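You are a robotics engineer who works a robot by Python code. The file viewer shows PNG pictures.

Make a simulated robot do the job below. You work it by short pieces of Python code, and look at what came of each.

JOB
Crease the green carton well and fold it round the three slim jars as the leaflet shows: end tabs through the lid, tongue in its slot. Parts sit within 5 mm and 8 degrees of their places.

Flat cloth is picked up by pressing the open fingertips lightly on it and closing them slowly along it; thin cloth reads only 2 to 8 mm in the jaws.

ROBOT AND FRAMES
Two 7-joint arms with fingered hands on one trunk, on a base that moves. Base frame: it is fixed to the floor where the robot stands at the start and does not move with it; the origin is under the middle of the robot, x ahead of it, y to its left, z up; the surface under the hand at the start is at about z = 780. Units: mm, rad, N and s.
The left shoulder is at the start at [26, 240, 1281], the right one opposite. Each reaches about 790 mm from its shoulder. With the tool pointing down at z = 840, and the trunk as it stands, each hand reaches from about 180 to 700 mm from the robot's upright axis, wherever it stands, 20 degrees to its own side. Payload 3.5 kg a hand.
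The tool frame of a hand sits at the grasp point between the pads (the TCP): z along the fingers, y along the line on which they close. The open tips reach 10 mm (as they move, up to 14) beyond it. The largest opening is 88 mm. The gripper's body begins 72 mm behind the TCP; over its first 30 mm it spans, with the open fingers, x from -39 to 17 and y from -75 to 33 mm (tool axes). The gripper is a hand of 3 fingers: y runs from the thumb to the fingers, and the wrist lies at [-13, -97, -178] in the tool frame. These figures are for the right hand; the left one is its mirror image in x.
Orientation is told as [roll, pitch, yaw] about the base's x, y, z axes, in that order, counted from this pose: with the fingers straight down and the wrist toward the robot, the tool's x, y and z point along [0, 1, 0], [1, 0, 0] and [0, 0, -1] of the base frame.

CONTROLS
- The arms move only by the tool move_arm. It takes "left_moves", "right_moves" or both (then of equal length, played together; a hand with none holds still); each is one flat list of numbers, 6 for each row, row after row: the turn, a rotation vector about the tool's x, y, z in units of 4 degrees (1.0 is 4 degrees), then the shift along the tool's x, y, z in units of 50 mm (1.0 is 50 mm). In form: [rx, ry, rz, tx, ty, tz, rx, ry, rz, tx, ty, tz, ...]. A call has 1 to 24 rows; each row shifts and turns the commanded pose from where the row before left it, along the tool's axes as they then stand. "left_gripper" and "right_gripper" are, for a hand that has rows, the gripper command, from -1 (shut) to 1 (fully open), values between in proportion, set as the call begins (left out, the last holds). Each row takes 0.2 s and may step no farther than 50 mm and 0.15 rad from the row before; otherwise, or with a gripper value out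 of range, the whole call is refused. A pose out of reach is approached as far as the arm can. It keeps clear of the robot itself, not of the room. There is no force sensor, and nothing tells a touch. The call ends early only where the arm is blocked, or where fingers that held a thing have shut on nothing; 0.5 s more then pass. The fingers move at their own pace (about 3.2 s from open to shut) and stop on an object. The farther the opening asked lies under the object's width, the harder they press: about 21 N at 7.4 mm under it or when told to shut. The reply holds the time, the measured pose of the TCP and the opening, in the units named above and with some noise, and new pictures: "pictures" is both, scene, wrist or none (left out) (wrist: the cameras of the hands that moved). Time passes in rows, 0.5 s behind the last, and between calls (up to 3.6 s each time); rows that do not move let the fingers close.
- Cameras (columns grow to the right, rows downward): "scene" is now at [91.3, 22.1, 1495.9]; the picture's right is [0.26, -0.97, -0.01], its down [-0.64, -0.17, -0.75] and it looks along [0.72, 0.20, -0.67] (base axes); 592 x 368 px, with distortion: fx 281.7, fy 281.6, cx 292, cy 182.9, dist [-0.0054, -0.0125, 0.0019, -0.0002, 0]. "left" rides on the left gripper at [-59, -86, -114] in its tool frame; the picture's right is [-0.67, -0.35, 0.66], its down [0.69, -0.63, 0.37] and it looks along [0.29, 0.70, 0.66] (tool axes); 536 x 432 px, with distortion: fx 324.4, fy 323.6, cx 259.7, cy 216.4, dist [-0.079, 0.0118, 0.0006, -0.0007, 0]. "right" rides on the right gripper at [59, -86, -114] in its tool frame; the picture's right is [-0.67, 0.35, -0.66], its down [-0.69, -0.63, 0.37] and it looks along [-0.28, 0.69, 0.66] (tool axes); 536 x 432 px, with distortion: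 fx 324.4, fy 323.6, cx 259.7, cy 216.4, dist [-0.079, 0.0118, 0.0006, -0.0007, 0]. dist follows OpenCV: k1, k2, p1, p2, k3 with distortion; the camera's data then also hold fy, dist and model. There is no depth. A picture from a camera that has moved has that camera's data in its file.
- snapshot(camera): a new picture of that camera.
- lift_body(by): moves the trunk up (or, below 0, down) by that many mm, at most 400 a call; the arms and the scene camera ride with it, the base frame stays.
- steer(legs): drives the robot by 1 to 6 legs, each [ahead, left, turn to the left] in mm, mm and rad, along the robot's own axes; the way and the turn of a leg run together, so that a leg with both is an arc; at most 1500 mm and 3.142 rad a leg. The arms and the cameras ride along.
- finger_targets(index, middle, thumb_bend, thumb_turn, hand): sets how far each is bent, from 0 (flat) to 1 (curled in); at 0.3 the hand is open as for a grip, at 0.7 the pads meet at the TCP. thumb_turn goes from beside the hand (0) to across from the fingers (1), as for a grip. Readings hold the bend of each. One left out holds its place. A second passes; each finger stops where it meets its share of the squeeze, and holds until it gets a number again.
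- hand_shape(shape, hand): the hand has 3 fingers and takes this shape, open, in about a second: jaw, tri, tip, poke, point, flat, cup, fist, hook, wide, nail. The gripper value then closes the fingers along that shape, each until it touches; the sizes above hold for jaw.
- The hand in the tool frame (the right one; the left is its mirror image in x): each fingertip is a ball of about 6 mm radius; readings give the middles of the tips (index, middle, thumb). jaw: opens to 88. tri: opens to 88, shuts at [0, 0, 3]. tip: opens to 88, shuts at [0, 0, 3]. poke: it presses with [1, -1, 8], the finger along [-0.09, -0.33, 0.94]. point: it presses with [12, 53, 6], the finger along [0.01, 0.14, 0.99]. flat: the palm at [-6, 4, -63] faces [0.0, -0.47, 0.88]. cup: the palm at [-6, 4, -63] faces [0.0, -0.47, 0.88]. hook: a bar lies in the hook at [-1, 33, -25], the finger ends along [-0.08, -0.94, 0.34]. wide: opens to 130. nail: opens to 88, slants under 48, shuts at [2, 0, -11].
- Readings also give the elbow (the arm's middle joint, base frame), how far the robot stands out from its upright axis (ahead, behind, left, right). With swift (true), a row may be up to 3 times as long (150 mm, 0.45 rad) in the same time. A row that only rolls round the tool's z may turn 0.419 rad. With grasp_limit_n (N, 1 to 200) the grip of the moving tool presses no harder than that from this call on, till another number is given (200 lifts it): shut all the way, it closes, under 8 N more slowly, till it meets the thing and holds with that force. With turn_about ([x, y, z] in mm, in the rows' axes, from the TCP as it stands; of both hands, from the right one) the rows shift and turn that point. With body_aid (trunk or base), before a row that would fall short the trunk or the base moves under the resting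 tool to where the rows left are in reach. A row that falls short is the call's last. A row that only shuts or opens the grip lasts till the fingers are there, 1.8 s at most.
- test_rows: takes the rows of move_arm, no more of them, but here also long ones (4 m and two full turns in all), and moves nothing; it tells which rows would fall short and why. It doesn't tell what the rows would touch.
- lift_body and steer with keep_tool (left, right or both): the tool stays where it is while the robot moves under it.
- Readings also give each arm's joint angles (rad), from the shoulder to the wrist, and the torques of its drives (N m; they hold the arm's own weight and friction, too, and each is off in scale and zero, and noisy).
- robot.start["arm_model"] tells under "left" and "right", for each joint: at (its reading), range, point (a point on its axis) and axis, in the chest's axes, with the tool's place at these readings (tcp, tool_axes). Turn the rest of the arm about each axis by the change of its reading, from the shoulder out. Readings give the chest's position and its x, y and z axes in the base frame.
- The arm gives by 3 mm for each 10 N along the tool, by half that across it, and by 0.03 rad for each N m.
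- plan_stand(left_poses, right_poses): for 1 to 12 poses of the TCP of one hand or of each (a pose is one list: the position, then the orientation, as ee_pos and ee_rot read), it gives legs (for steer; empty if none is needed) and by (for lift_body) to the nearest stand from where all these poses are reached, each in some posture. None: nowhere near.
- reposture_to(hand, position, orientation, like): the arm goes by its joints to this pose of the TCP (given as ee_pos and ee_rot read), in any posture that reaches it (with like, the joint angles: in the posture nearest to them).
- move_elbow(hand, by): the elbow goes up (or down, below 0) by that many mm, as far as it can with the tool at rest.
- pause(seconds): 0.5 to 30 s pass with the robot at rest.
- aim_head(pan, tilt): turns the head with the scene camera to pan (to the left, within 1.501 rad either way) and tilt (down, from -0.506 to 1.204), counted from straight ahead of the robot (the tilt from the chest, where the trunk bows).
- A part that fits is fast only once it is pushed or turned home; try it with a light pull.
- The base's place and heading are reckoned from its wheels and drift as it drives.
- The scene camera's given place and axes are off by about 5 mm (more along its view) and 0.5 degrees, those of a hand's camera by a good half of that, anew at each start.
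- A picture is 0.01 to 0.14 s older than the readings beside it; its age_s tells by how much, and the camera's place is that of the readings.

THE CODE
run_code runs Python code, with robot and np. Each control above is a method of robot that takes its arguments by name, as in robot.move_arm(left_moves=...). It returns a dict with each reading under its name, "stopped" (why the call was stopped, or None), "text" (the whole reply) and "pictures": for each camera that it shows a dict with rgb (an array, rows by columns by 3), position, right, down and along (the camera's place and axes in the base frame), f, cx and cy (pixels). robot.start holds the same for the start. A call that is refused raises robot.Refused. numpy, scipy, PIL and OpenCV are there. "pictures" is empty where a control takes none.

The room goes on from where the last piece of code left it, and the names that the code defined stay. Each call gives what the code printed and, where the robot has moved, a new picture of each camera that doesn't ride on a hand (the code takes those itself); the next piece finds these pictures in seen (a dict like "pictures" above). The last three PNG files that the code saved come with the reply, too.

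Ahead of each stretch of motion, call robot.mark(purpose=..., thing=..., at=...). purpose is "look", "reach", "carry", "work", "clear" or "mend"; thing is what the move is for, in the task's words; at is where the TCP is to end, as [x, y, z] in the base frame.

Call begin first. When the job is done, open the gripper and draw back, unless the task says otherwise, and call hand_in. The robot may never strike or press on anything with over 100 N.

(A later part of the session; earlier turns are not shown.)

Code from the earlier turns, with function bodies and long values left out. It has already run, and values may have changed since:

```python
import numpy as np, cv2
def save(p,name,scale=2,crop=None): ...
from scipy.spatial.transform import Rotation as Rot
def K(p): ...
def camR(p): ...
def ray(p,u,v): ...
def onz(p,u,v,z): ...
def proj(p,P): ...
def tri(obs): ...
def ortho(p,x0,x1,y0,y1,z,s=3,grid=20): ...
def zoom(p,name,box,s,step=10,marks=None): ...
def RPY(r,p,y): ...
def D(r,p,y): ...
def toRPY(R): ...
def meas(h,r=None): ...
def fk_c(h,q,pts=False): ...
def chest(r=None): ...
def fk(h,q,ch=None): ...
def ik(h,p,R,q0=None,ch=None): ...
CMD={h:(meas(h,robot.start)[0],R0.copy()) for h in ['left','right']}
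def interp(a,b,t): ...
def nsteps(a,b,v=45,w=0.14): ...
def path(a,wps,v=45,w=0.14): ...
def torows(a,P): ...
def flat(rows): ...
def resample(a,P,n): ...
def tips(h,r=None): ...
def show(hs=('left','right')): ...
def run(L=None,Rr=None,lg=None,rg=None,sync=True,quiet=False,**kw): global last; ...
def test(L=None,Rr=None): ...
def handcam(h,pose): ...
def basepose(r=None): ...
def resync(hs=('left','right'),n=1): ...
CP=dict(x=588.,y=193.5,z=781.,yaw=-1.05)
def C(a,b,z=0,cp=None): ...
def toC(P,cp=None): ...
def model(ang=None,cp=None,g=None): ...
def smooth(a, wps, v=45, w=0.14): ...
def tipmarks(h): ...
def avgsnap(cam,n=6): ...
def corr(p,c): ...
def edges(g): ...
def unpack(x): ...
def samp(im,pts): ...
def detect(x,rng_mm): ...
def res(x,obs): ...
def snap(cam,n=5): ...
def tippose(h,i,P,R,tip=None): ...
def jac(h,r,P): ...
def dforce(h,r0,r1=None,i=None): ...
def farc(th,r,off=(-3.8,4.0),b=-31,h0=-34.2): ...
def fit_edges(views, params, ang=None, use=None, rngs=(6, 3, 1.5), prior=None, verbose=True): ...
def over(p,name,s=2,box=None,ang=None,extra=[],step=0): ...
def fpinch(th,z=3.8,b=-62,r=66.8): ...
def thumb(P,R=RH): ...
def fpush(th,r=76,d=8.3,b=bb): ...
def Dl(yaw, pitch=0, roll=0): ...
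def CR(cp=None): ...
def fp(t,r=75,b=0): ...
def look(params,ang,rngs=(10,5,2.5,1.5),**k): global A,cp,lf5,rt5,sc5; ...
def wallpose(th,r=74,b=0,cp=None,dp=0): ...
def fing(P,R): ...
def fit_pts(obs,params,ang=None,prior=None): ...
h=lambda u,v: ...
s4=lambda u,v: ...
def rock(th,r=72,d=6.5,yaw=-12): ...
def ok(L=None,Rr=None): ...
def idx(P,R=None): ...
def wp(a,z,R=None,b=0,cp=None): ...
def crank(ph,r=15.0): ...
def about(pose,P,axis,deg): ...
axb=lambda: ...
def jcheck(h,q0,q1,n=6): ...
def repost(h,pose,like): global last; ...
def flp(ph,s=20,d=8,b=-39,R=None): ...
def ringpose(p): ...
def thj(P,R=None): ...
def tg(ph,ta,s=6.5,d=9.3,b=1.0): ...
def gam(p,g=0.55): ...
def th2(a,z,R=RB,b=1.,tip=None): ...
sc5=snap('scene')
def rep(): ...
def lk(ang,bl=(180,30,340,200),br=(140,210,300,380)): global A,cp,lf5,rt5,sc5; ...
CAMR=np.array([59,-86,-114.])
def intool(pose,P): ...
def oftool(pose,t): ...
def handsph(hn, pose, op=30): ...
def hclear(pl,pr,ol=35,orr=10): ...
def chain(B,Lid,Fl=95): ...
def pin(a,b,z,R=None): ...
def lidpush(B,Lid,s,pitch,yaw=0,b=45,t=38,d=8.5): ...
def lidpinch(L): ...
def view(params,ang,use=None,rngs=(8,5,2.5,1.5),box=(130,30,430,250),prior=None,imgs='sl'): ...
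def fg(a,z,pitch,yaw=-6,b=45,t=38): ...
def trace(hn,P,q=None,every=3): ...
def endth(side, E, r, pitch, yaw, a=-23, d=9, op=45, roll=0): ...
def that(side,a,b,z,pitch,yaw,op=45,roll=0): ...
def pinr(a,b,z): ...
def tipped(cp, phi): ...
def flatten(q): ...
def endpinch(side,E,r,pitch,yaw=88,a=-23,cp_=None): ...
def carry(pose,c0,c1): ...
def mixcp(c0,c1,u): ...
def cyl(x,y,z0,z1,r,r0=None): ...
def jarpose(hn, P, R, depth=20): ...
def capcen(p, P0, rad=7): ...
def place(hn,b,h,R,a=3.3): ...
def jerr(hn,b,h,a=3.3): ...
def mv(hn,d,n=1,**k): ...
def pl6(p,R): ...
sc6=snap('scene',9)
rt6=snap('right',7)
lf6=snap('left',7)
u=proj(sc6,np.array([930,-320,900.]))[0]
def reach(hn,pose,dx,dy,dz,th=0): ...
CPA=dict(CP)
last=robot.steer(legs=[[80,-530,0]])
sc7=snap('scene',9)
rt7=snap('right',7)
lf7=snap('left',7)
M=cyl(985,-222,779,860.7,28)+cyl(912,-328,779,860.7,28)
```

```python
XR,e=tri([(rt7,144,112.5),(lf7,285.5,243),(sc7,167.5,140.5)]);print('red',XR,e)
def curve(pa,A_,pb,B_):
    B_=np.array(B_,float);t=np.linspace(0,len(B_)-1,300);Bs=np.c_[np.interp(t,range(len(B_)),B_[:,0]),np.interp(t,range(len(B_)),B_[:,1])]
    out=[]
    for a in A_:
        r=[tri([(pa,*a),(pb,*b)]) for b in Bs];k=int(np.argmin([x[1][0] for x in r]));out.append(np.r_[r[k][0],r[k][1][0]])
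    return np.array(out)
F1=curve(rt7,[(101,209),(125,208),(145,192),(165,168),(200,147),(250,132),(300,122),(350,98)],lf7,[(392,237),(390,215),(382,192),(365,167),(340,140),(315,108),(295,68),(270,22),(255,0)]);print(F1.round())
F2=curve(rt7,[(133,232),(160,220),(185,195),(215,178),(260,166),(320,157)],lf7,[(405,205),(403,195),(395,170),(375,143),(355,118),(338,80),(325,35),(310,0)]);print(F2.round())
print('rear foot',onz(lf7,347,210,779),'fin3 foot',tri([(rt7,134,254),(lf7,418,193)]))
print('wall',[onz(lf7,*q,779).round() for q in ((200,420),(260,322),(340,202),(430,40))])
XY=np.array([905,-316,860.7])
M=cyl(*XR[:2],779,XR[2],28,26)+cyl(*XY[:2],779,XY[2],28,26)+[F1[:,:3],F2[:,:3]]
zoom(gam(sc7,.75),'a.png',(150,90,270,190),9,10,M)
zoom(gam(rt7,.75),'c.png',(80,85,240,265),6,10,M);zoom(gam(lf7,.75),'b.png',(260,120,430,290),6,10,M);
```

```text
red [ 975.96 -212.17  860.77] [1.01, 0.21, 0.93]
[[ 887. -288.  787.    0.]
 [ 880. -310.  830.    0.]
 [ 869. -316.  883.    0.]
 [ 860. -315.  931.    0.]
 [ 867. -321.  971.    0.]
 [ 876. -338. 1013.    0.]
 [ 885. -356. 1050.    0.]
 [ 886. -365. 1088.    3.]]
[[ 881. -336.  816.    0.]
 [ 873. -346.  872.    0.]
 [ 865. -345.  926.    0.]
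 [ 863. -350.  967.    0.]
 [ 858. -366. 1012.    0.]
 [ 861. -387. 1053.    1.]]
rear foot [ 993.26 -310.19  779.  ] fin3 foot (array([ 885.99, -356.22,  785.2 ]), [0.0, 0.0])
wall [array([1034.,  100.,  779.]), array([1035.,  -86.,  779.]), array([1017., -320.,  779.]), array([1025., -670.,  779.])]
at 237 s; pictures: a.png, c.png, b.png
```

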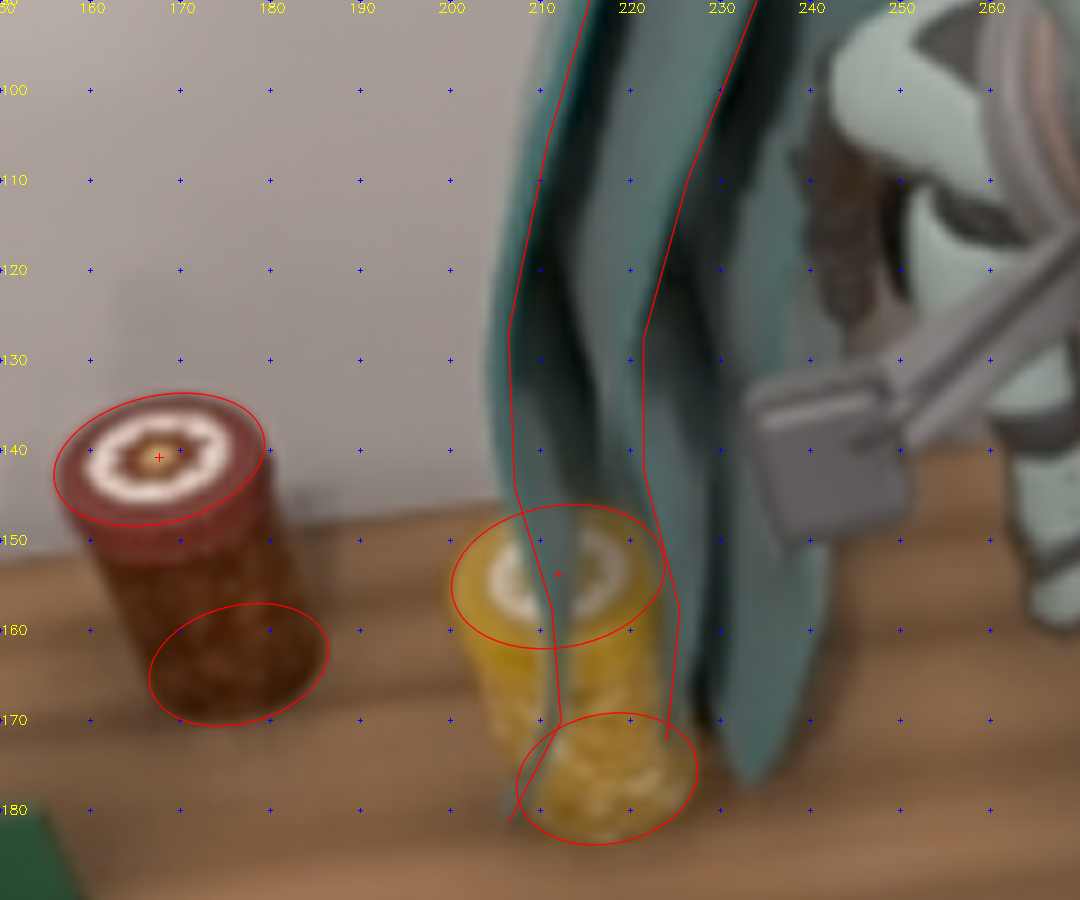

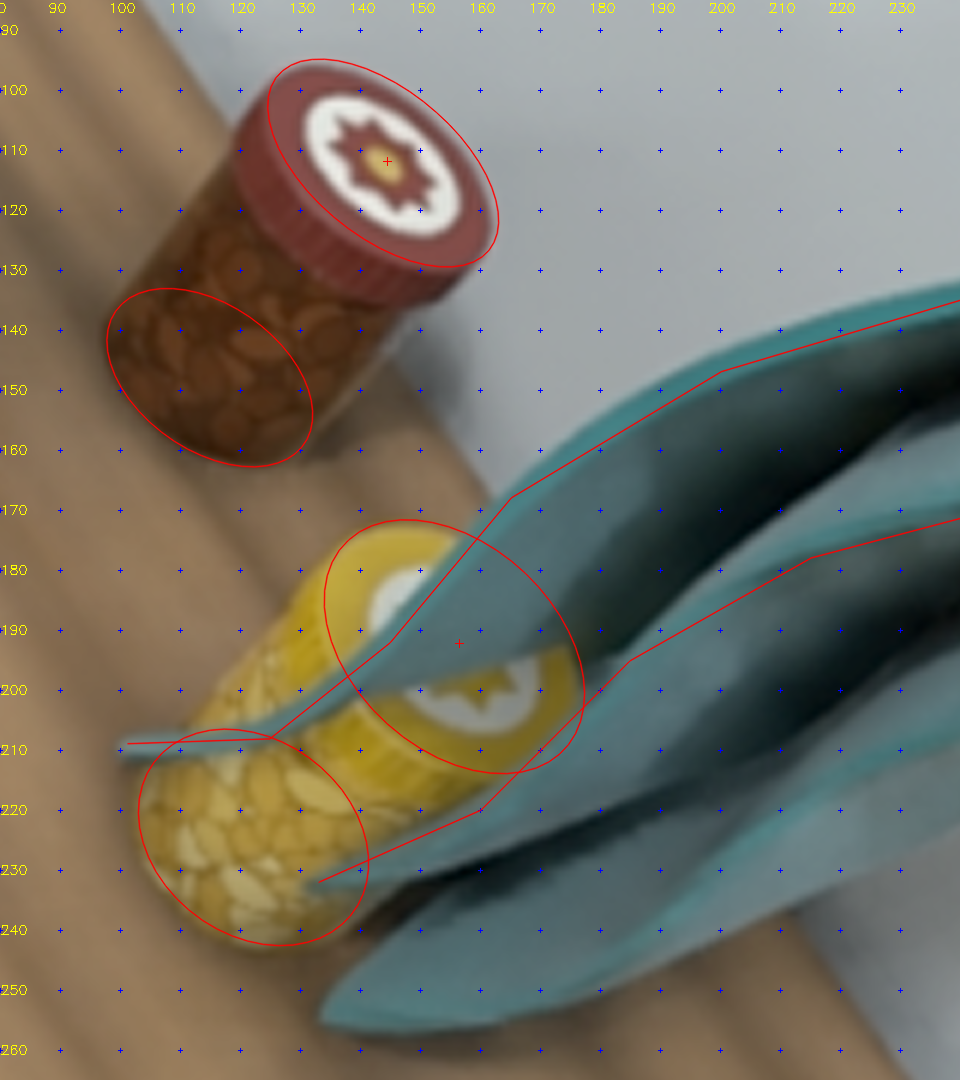

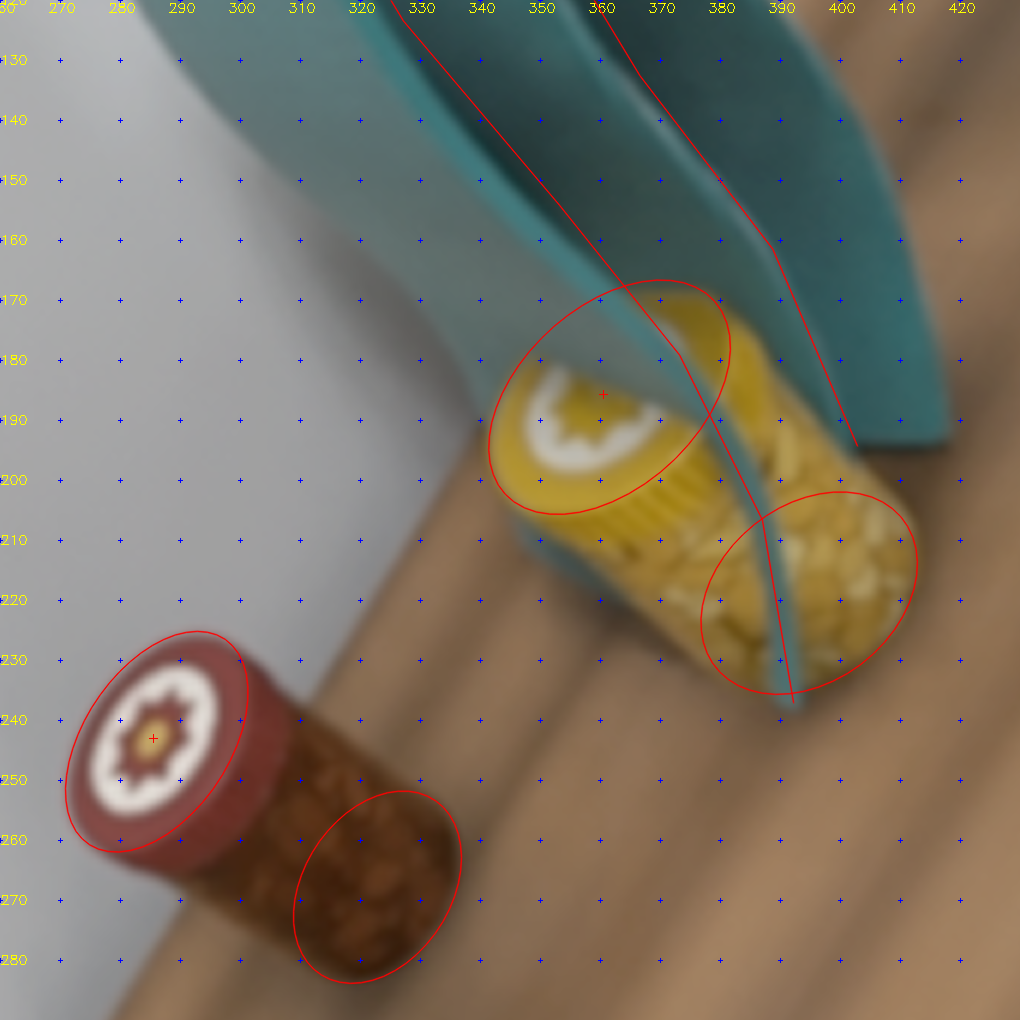

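```python
RGL=Dl(-22,-13)
Gr=jarpose('left',[976,-212.2,860.7],RGL,19)
Lr=smooth(CMD['left'],[((900,-198,960),RGL),(Gr[0]+[-4,1,50],RGL)],v=40)
test(L=Lr+[Gr]);trace('left',Lr+[Gr])
for yw_,pt,rl in ((24,-10,-36),(24,-16,-36),(30,-16,-34)):
    RY=Dl(yw_,pt,rl);Gy=jarpose('right',XY,RY,20)
    S_,r_=handsph('right',Gy,70)
    fin=np.array([[np.interp(z,F[:,2],F[:,0])+u,np.interp(z,F[:,2],F[:,1])-0.12*u,z] for F in (F1,F2) for z in np.arange(790,1080,4) for u in np.arange(0,110,4)])
    dd=(np.linalg.norm(S_[:,None]-fin[None],axis=2)-r_[:,None]).min(1)
    print(yw_,pt,rl,dd.min().round(1),S_[dd.argmin()].round(),ik('right',*Gy),reach('right',Gy,0,150,0),oftool(Gy,CAMR).round())
```

```text
every row is in reach
left fingertips at the last pose, as now bent (base frame): [[1016.0, -235.0, 852.0], [1022.0, -223.0, 851.0], [933.0, -197.0, 832.0]]
0 [ 1.19  1.15 -0.83  2.01  1.33 -1.27  1.12] 0.0 0.15
3 [ 1.21  0.87 -0.87  1.53  1.21 -1.11  0.85] 0.0 0.17
6 [ 1.29  0.54 -0.9   0.85  1.23 -0.79  0.38] 0.0 0.27
7 [ 1.27  0.44 -0.9   0.66  1.25 -0.65  0.21] 0.0 0.19
24 -10 -36 2.7 [ 854. -295.  929.] (array([ 1.53,  0.12, -1.6 ,  0.82,  0.81, -1.14,  1.18]), 0.02678501359461944) (0, np.float64(1.3)) [ 765. -261.  887.]
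24 -16 -36 0.1 [ 853. -298.  924.] (array([ 1.52,  0.19, -1.64,  0.95,  0.67, -1.11,  1.3 ]), 0.01942218475485083) (0, np.float64(1.36)) [ 759. -271.  877.]
30 -16 -34 -6.6 [ 853. -306.  926.] (array([ 1.51,  0.26, -1.63,  1.03,  0.61, -0.99,  1.25]), 0.01696378033149242) (0, np.float64(1.38)) [ 756. -287.  881.]
at 237 s; pictures: scene
```

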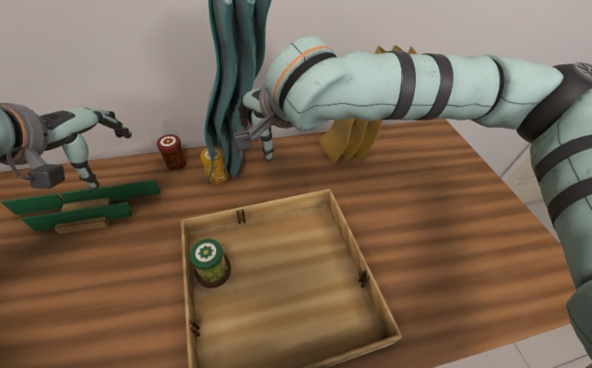

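```python
robot.mark(purpose='reach',thing='red jar',at=[float(v) for v in Gr[0]])
run(L=Lr,lg=0.56)
lf7=snap('left',7);rt7=snap('right',7)
Pl,uvl=capcen(lf7,[976,-212.2,860.7]);Pr,uvr=capcen(rt7,[976,-212.2,860.7]);print(Pl,Pr,tips('left'))
M=cyl(976,-212.2,779,860.7,28,26)
zoom(gam(rt7,.75),'c.png',(0,0,300,260),3,0,M+tipmarks('left'));zoom(gam(lf7,.75),'b.png',(160,120,460,420),3,0,M);
```

```text
left pos [ 971.  -213.2  895.2] err [ 0.   -1.33  0.58] rpy [ -0.2 -12.9 -22. ] rerr 0.2 open 67.5 
   q [1.292, 0.548, -0.902, 0.873, 1.234, -0.801, 0.393] tau [21.82, 5.59, 3.29, 1.55, 0.01, 0.38, 0.01] elbow [585.1, -37.0, 1064.4]
[ 975.31 -215.06  860.7 ] [ 972.94 -215.01  860.7 ] [[1006.53 -233.5   900.91]
 [1011.41 -218.86  900.64]
 [ 934.56 -198.7   884.58]]
at 239 s; pictures: scene, c.png, b.png
```

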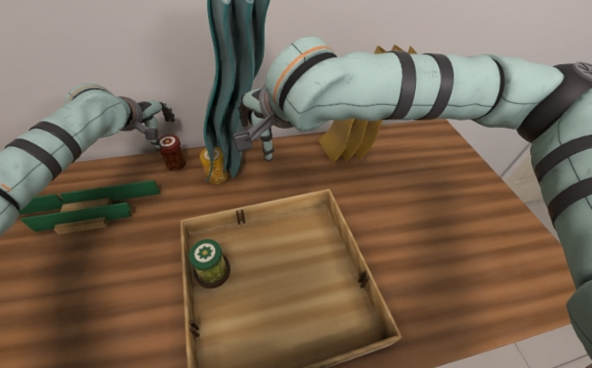

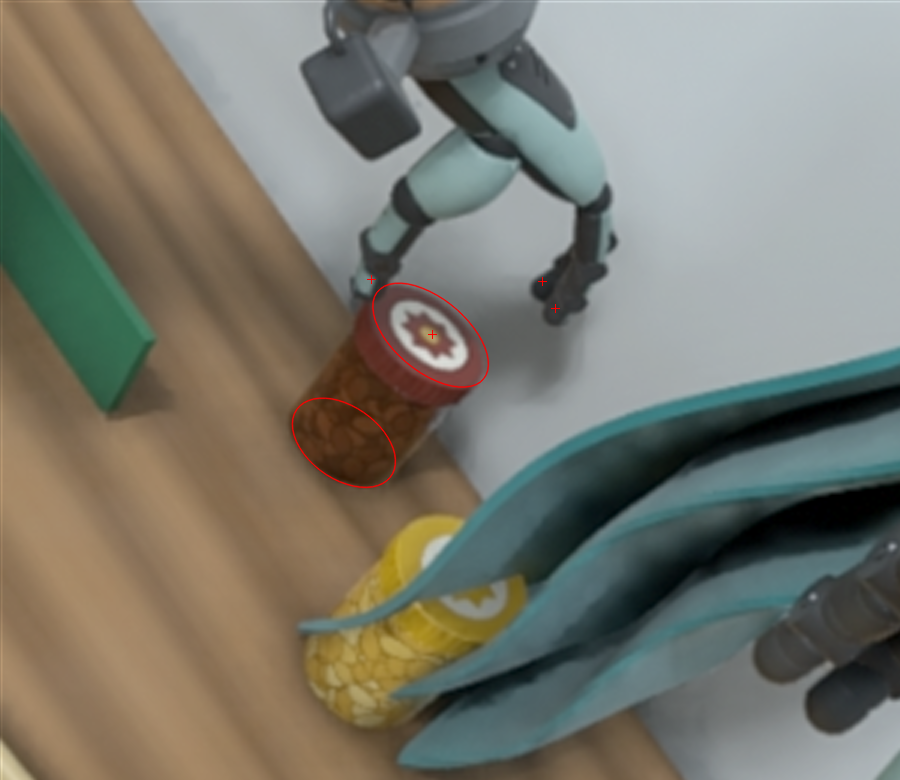

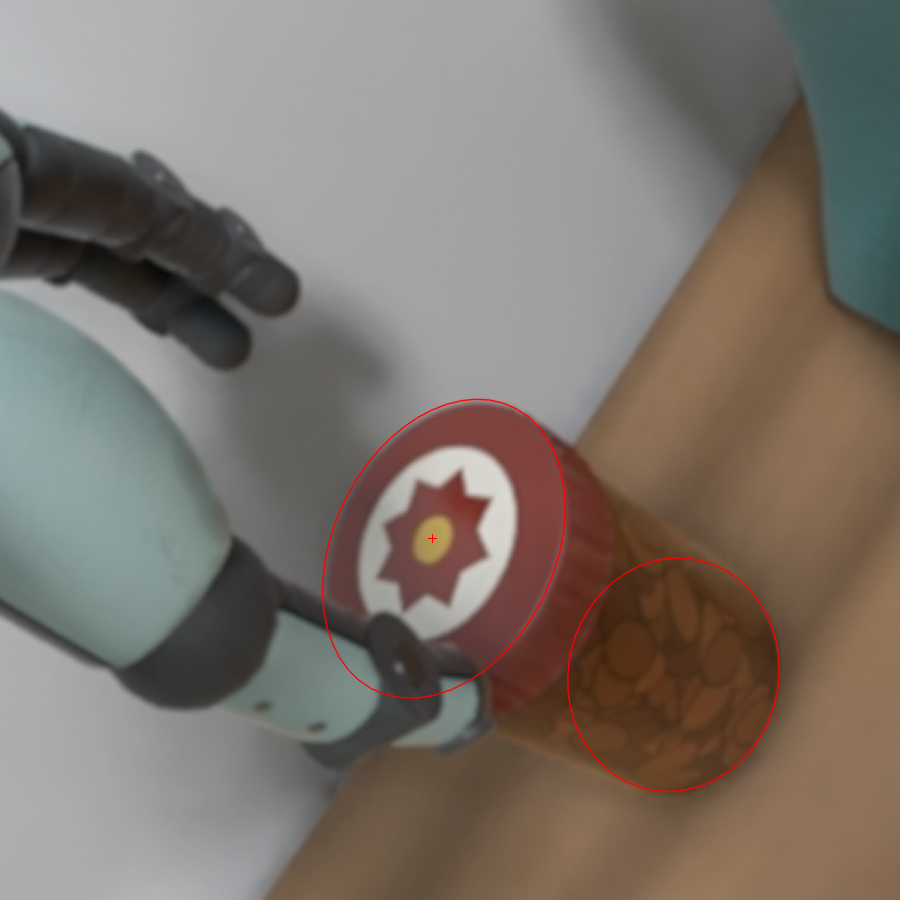

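```python
Gr2=(Gr[0]+[0,1,0],RGL)
run(L=smooth(CMD['left'],[(Gr2[0]+[0,0,25],RGL),Gr2],v=20),quiet=True);rl3=last
run(L=[Gr2],lg=-1);print(last['left_fingertips'])
lf7=snap('left',7);rt7=snap('right',7)
zoom(gam(rt7,.75),'c.png',(80,60,200,180),6,10,M);zoom(gam(lf7,.75),'b.png',(200,180,440,380),4,20,M);
```

```text
left pos [ 976.3 -213.8  844.6] err [ 1.3  -1.93 -0.02] rpy [ -0.1 -12.8 -22. ] rerr 0.18 open 45.0 
   q [1.265, 0.447, -0.895, 0.677, 1.253, -0.665, 0.209] tau [23.06, 5.69, 2.93, 1.79, 0.06, 0.45, 0.04] elbow [584.0, -62.5, 1047.7]
[[-6.3, 28.8, 3.0], [9.7, 28.7, 2.4], [0.1, -31.0, 3.2]]
at 242 s; pictures: scene, c.png, b.png
```

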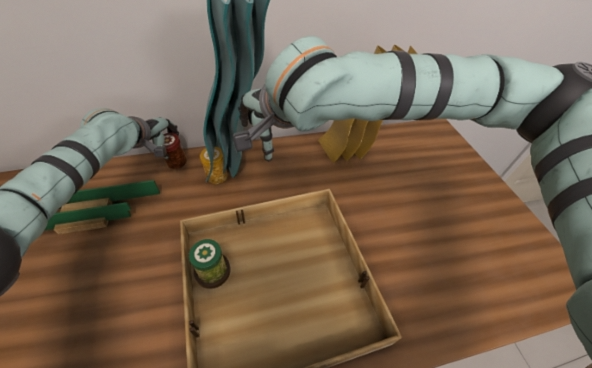

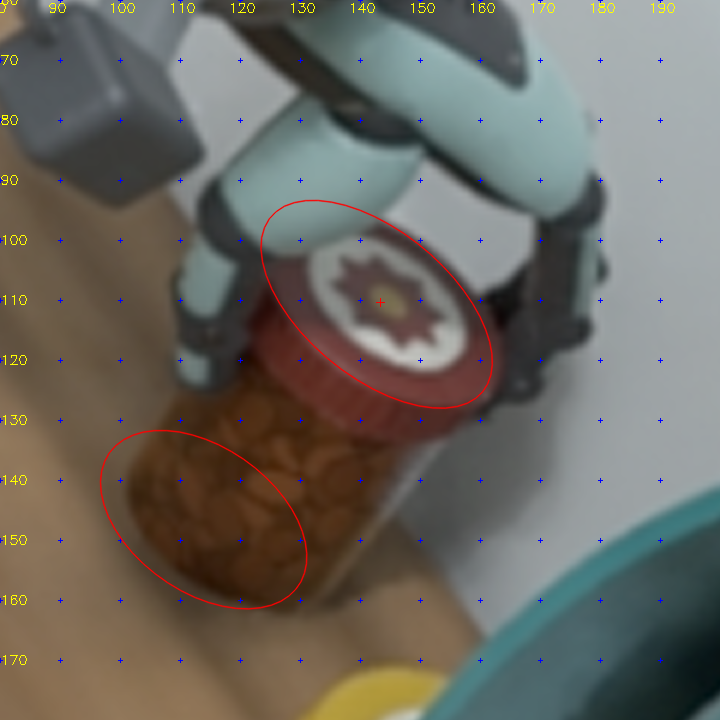

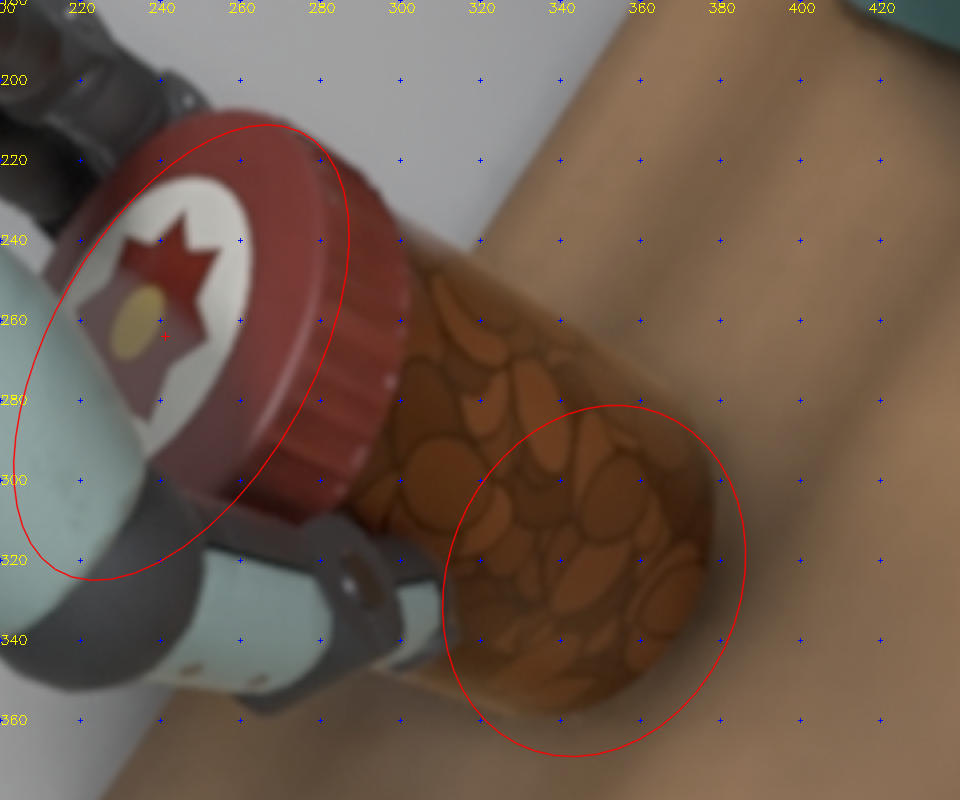

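```python
RY=Dl(24,-8,-39);Gy=jarpose('right',XY,RY,23)
pre=(Gy[0]-58*RY[:,2]+[-6,0,0],RY)
p0=CMD['left'][0]
Lr=smooth(CMD['left'],[(p0+[-6,2,35],RGL),(p0+[-70,25,100],RGL),((700,-110,1000),RGL)],v=40)
Rr_=smooth(CMD['right'],[((770,-345,990),Dl(18,-9,-14)),((820,-285,940),Dl(22,-8,-32)),pre],v=26)
Rr_=[CMD['right']]*2+Rr_
def finclear(p,op=70):
    S_,r_=handsph('right',p,op);return round(float((np.linalg.norm(S_[:,None]-fin[None],axis=2)-r_[:,None]).min()))
print(len(Lr),len(Rr_),[hclear(Lr[min(i,len(Lr)-1)],r_,56,70) for i,r_ in enumerate(Rr_)],[finclear(p) for p in Rr_+path(pre,[Gy],v=15)])
ok(L=Lr);test(L=resample(CMD['left'],Lr,len(Rr_))+[Lr[-1]],Rr=Rr_+[Gy])
```

```text
9 12 [161, 155, 134, 122, 105, 80, 76, 82, 82, 74, 67, 64] [65, 65, 55, 48, 45, 41, 33, 34, 35, 37, 38, 24, 19, 16, 15, 12, 4]
every row is in reach
left fingertips at the last pose, as now bent (base frame): [[725.0, -128.0, 1004.0], [731.0, -113.0, 1004.0], [673.0, -100.0, 990.0]]
right fingertips at the last pose, as now bent (base frame): [[940.0, -295.0, 839.0], [944.0, -305.0, 848.0], [870.0, -338.0, 834.0]]
at 242 s; pictures: scene
```

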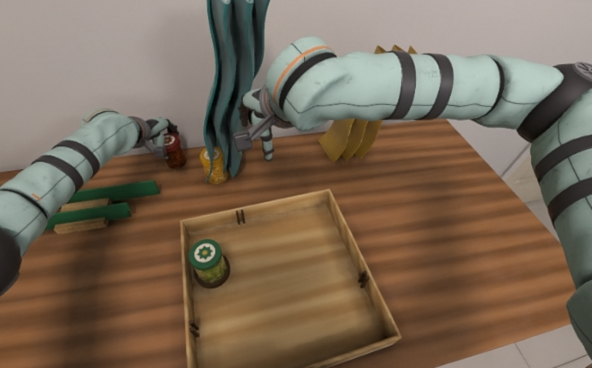

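```python
Lr=smooth(CMD['left'],[(p0+[-6,2,35],RGL),(p0+[-70,35,100],RGL),((700,-80,1000),RGL)],v=42)
robot.mark(purpose='carry',thing='red jar',at=[700,-80,1000])
run(L=Lr[:3],quiet=True)
robot.mark(purpose='reach',thing='yellow jar',at=[float(v) for v in Gy[0]])
run(L=Lr[3:],Rr=Rr_[2:],sync=False,rg=0.6)
lf7=snap('left',7);rt7=snap('right',7)
M=cyl(*XY[:2],779,860.7,28,26);print(tips('right'))
zoom(gam(rt7,.75),'c.png',(100,130,400,420),3,20,M+[F1[:,:3]]);zoom(gam(lf7,.75),'b.png',(0,0,536,432),2,0,M+tipmarks('right'));
```

```text
left pos [699.4 -83.8 999.8] err [-0.6 -3.8 -0.2] rpy [  0.1 -13.  -22. ] rerr 0.06 open 44.9 
   q [0.789, 1.639, -0.632, 2.314, 1.278, -0.911, 1.059] tau [10.52, 8.89, 4.98, -0.04, -0.18, 0.23, 0.04] elbow [379.9, 186.1, 1177.1]
right pos [ 876.3 -287.1  885.4] err [ 0.83 -3.09  1.38] rpy [-39.1  -6.2  28.8] rerr 0.31 open 72.6 
   q [1.602, 0.113, -1.525, 0.951, 0.923, -1.415, 1.227] tau [14.56, 3.56, 4.46, -0.28, -0.42, -0.09, 0.02] elbow [586.3, -493.7, 1102.1]
[[ 912.18 -265.39  883.09]
 [ 916.25 -275.89  892.07]
 [ 840.1  -308.37  878.18]]
at 247 s; pictures: scene, c.png, b.png
```

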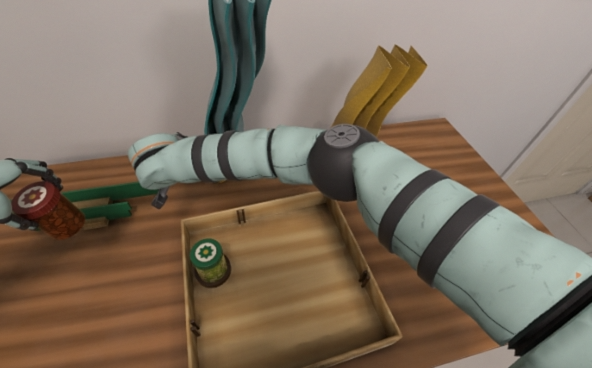

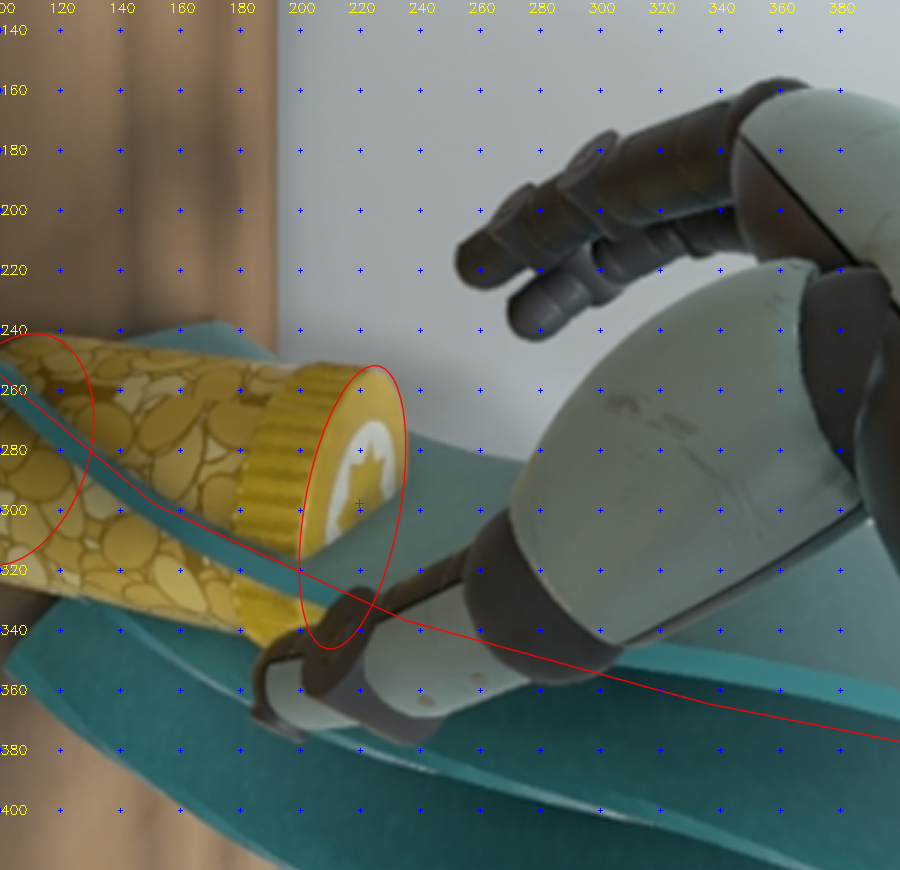

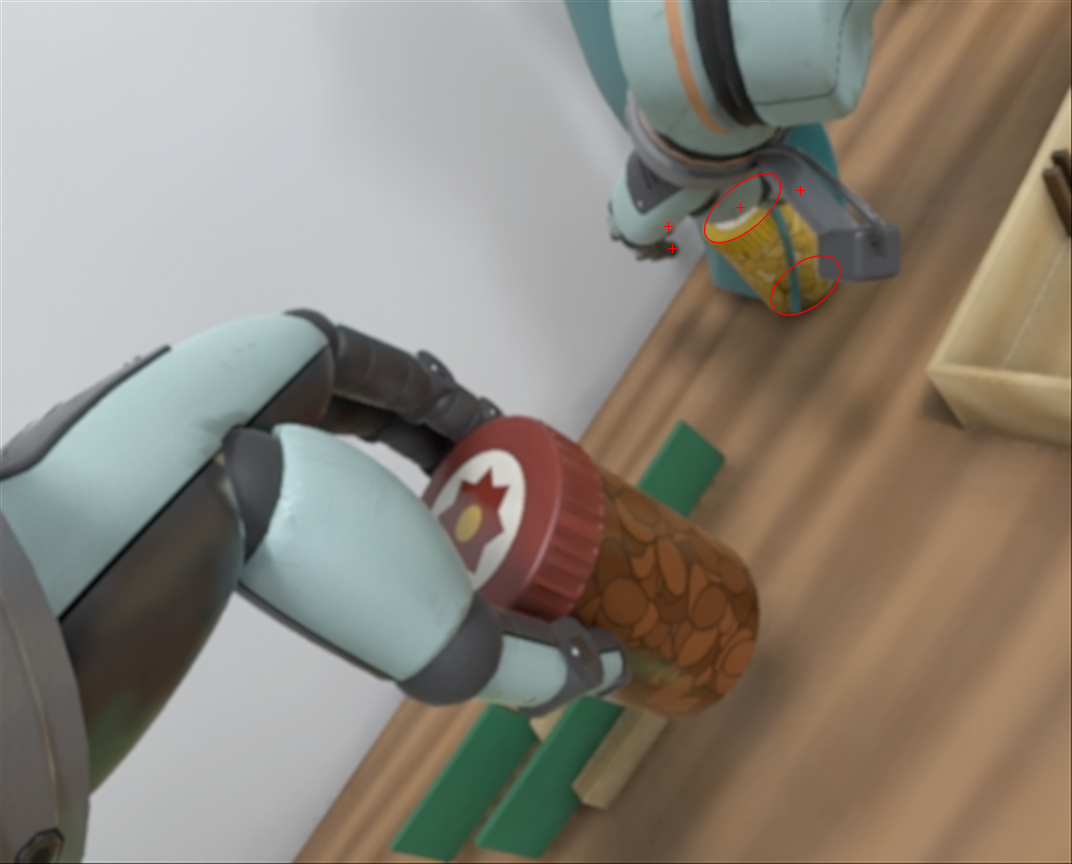

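```python
Gy2=(Gy[0]+[0,1.5,0],RY);rr4=last
run(Rr=path(CMD['right'],[Gy2],v=13));print(dforce('right',rr4),tips('right'));rr4=last
run(Rr=[Gy2],rg=-1);print(last['right_fingertips'])
lf7=snap('left',7);rt7=snap('right',7)
zoom(gam(rt7,.75),'c.png',(100,130,400,420),3,20,M);zoom(gam(lf7,.75),'b.png',(280,40,470,190),5,0,M+tipmarks('right'));
```

```text
right pos [ 905.7 -314.5  841.8] err [ 2.16 -2.25  2.42] rpy [-39.1  -6.2  28.8] rerr 0.31 open 72.6 
   q [1.531, 0.073, -1.573, 0.747, 0.824, -1.192, 1.127] tau [14.45, 3.63, 3.45, -0.37, -0.43, -0.03, 0.06] elbow [583.7, -491.4, 1076.7]
[-1.45 -0.07  1.22] [[ 941.58 -292.79  839.49]
 [ 945.65 -303.29  848.47]
 [ 869.5  -335.77  834.58]]
right pos [ 905.7 -314.9  841.7] err [ 2.16 -2.65  2.32] rpy [-39.1  -6.2  28.8] rerr 0.31 open 46.5 
   q [1.531, 0.075, -1.573, 0.747, 0.824, -1.192, 1.127] tau [14.97, 2.57, 3.5, -0.61, -0.43, -0.05, 0.08] elbow [583.7, -491.4, 1076.7]
[[5.8, 26.3, 3.0], [-8.8, 25.6, 4.5], [-0.1, -33.0, 3.3]]
at 250 s; pictures: scene, c.png, b.png
```

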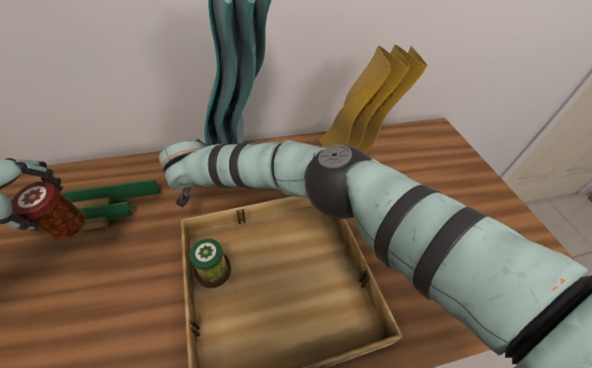

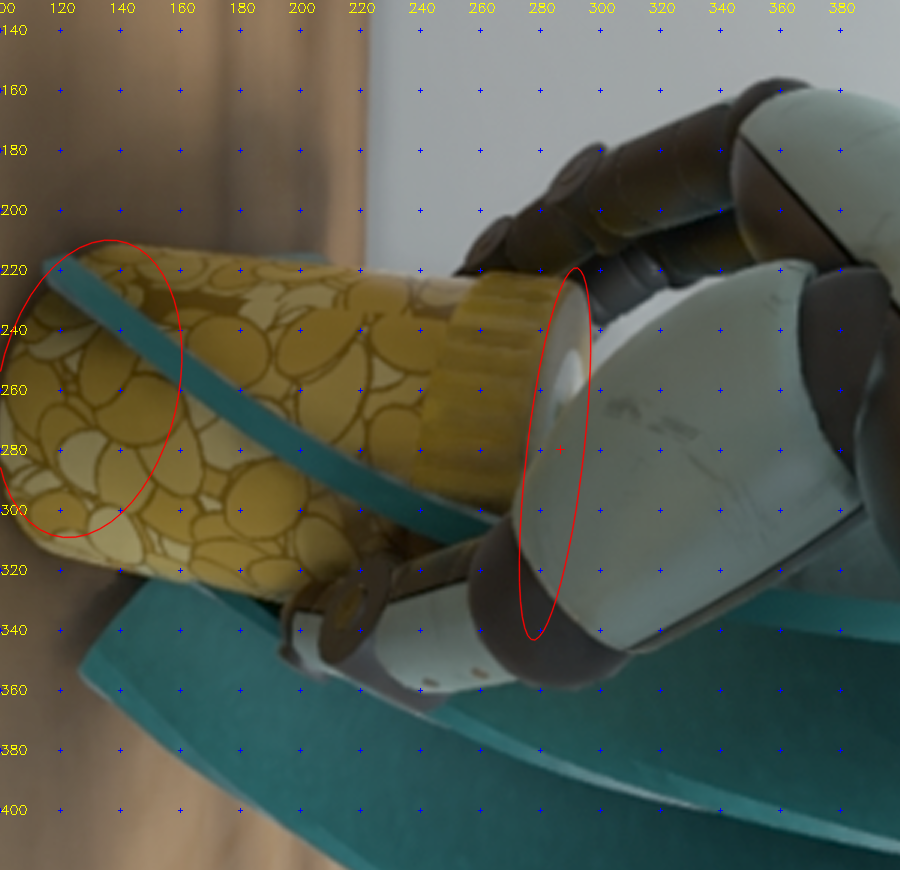

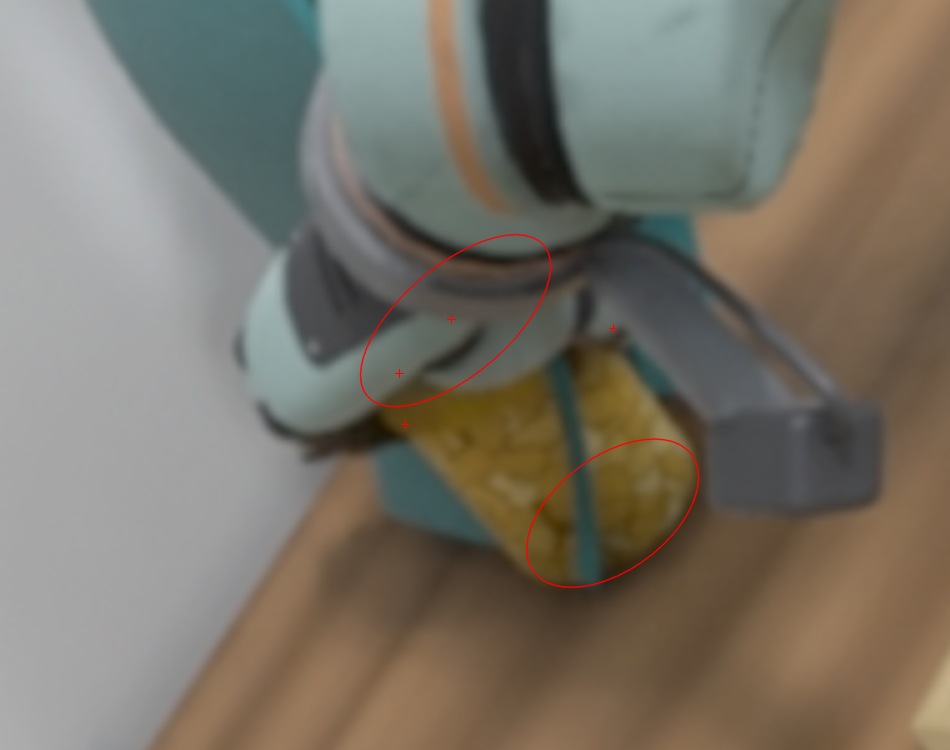

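```python
p0=CMD['right'][0]
robot.mark(purpose='carry',thing='yellow jar',at=[545,235,845])
run(Rr=path(CMD['right'],[(p0+[-4,1,7],RY,8),(p0+[-58,10,24],RY,12)]));print(dforce('right',rr4),last['right_fingertips'])
lf7=snap('left',7);rt7=snap('right',7)
zoom(gam(rt7,.75),'c.png',(0,0,536,432),2,0,[F1[:,:3]]);zoom(gam(lf7,.75),'b.png',(0,0,536,432),2,0,[F1[:,:3]]);
```

```text
right pos [ 846.9 -304.   864.8] err [ 1.36 -1.75  1.42] rpy [-39.1  -6.4  28.9] rerr 0.26 open 42.9 
   q [1.553, 0.206, -1.555, 1.175, 0.904, -1.532, 1.374] tau [14.52, 3.01, 5.53, -0.27, -0.55, -0.2, -0.06] elbow [594.1, -526.4, 1094.6]
[ 2.52  0.1  -3.19] [[5.8, 26.3, 3.0], [-8.8, 25.6, 4.5], [-0.1, -33.0, 3.3]]
at 252 s; pictures: scene, c.png, b.png
```

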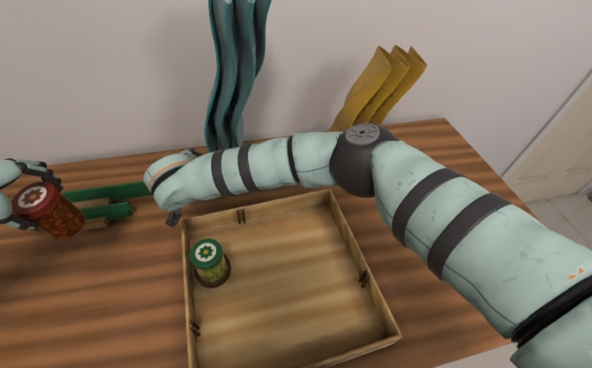

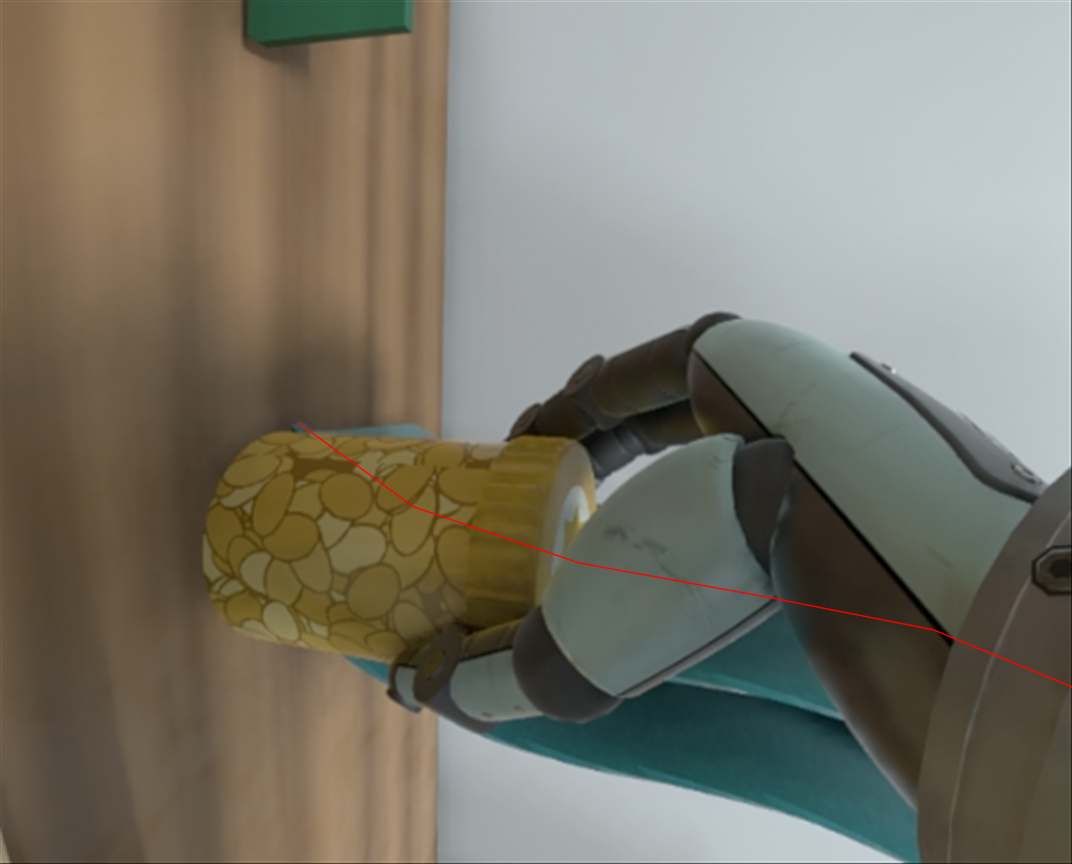

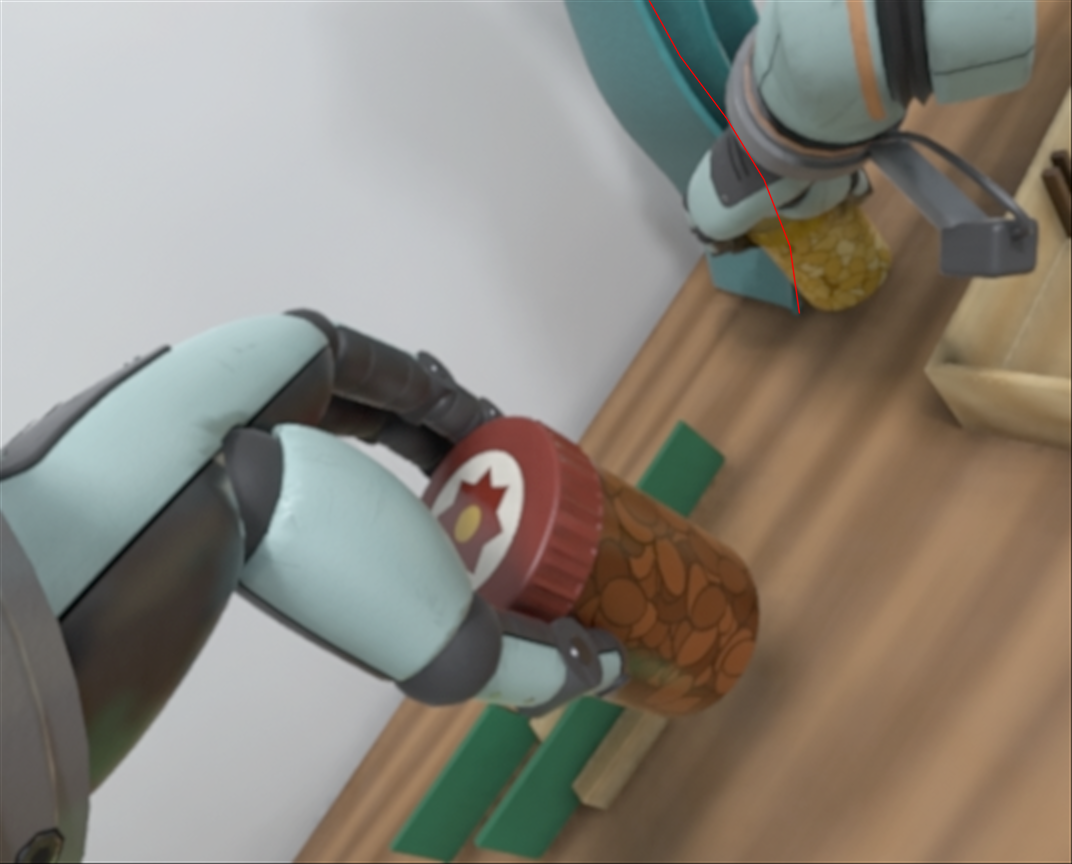

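```python
s0=robot.start['pictures']['scene'];print('left wall foot',onz(s0,150,322,0),onz(s0,118,362,0))
RY2=Dl(42,-8,-39);p0=CMD['right'][0]
rows=smooth(CMD['right'],[(p0+[-25,0,45],Dl(26,-8,-39)),((750,-325,965),Dl(33,-8,-39)),((650,-350,980),RY2)],v=38)
trace('right',rows);ok(Rr=rows);print([hclear(CMD['left'],p,56,56) for p in rows],last['stands out'])
```

```text
left wall foot [478.75 900.21   0.  ] [278.24 934.04   0.  ]
0 [ 1.58  0.27 -1.51  1.32  0.96 -1.64  1.4 ] 0.0 0.15
3 [ 1.62  0.49 -1.42  1.85  1.13 -1.93  1.52] 0.0 0.18
6 [ 1.55  0.59 -1.37  2.31  1.27 -2.24  1.73] 0.0 0.14
[122, 134, 141, 153, 167, 183, 187] [661.0, 256.0, 599.0, 303.0]
at 252 s; pictures: scene
```

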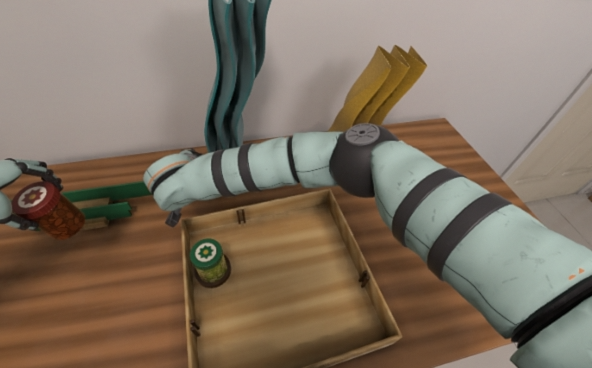

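```python
zoom(gam(sc5,.7),'a.png',(0,200,220,330),5,20)
for q in ((133,230),(118,305),(143,230),(128,305)): print(q,onz(sc5,*q,0).round(),onz(sc5,*q,80).round())
print('table left corners',onz(s0,67,236,779).round(),onz(s0,160,154,779).round())
```

```text
(133, 230) [569. 927.   0.] [552. 882.  80.]
(118, 305) [244. 931.   0.] [246. 885.  80.]
(143, 230) [569. 880.   0.] [551. 837.  80.]
(128, 305) [244. 887.   0.] [246. 845.  80.]
table left corners [437. 869. 779.] [902. 844. 779.]
at 252 s; pictures: a.png
```

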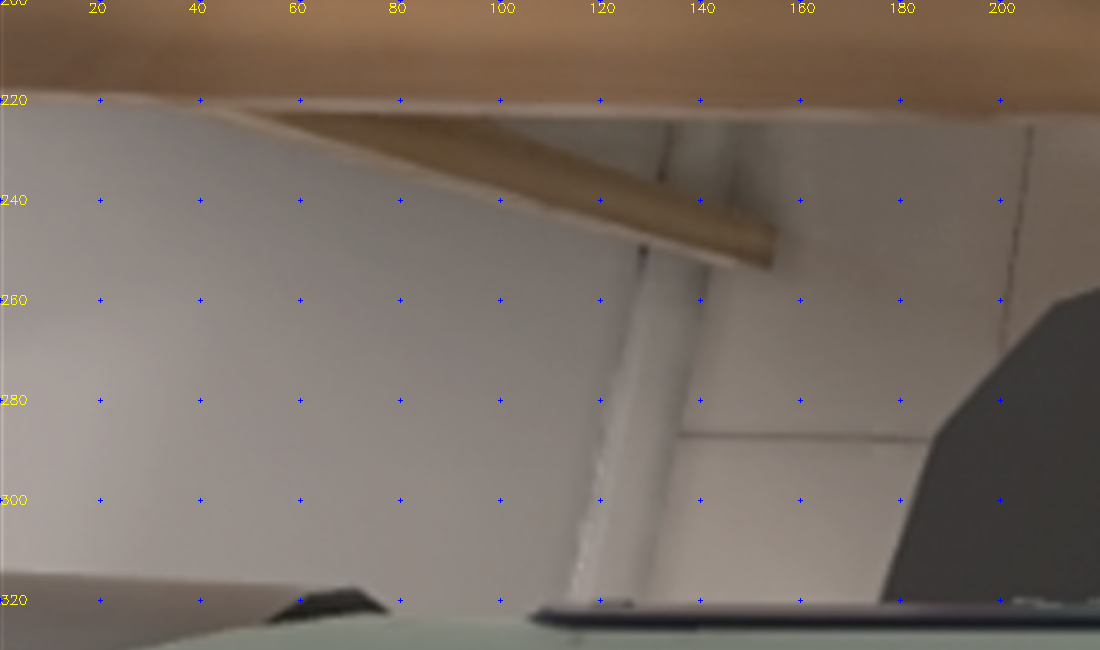

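```python
rows=smooth(CMD['right'],[(p0+[-25,0,45],Dl(26,-8,-39)),((755,-318,965),Dl(33,-8,-39)),((655,-325,980),RY2)],v=38)
Lr=path(CMD['left'],[((715,-120,1000),RGL)],v=8)
print([hclear(a,p,56,56) for a,p in zip(resample(CMD['left'],Lr,len(rows)),rows)]);ok(L=Lr,Rr=rows)
robot.mark(purpose='carry',thing='yellow and red jars',at=[560,220,980])
run(L=Lr,Rr=rows,quiet=True);print(last['stands out'])
last=robot.steer(legs=[[-94,546,0]]);print(last['stopped'],last['robot x, y, heading'],last['chest position'],last['time_s'])
last=robot.aim_head(pan=0.03,tilt=1.03);resync();show()
CP.update(CPA)
view(['x','y','yaw','B','F','EL','ER'],{'EL':91,'ER':89},imgs='slr',rngs=(14,8,4,1.5))
```

```text
[117, 123, 121, 123, 129, 134, 124]
[537.0, 256.0, 580.0, 330.0]
None [141.7, 200.0, -0.014] [156.5, 201.0, 1147.6] 257.4
left pos [ 627.7  416.5 1000. ] err [0. 0. 0.] rpy [  0.1 -13.1 -22.6] rerr 0.0 open 43.0 
   q [0.906, 1.454, -0.686, 2.286, 1.26, -1.11, 1.157] tau [11.81, 8.21, 5.17, 0.0, -0.2, 0.25, -0.02] elbow [338.6, 714.5, 1142.7]
right pos [568.7 209.8 980.6] err [0. 0. 0.] rpy [-39.4  -6.1  46.6] rerr 0.0 open 43.1 
   q [1.702, 0.541, -1.47, 2.232, 1.278, -2.114, 1.759] tau [11.65, 3.25, 5.6, 0.35, -0.58, -0.4, 0.01] elbow [510.3, -67.0, 1169.0]
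[77, 12, 28] 11.9 {'x': (542.22, 0.49), 'y': (234.82, 0.41), 'yaw': (2.85, 0.12), 'B': (20.25, 0.45), 'F': (46.9, 0.42), 'EL': (91.94, 0.25), 'ER': (88.92, 0.29)}
t 258.6
at 259 s; pictures: scene, a.png, b.png, c.png
```

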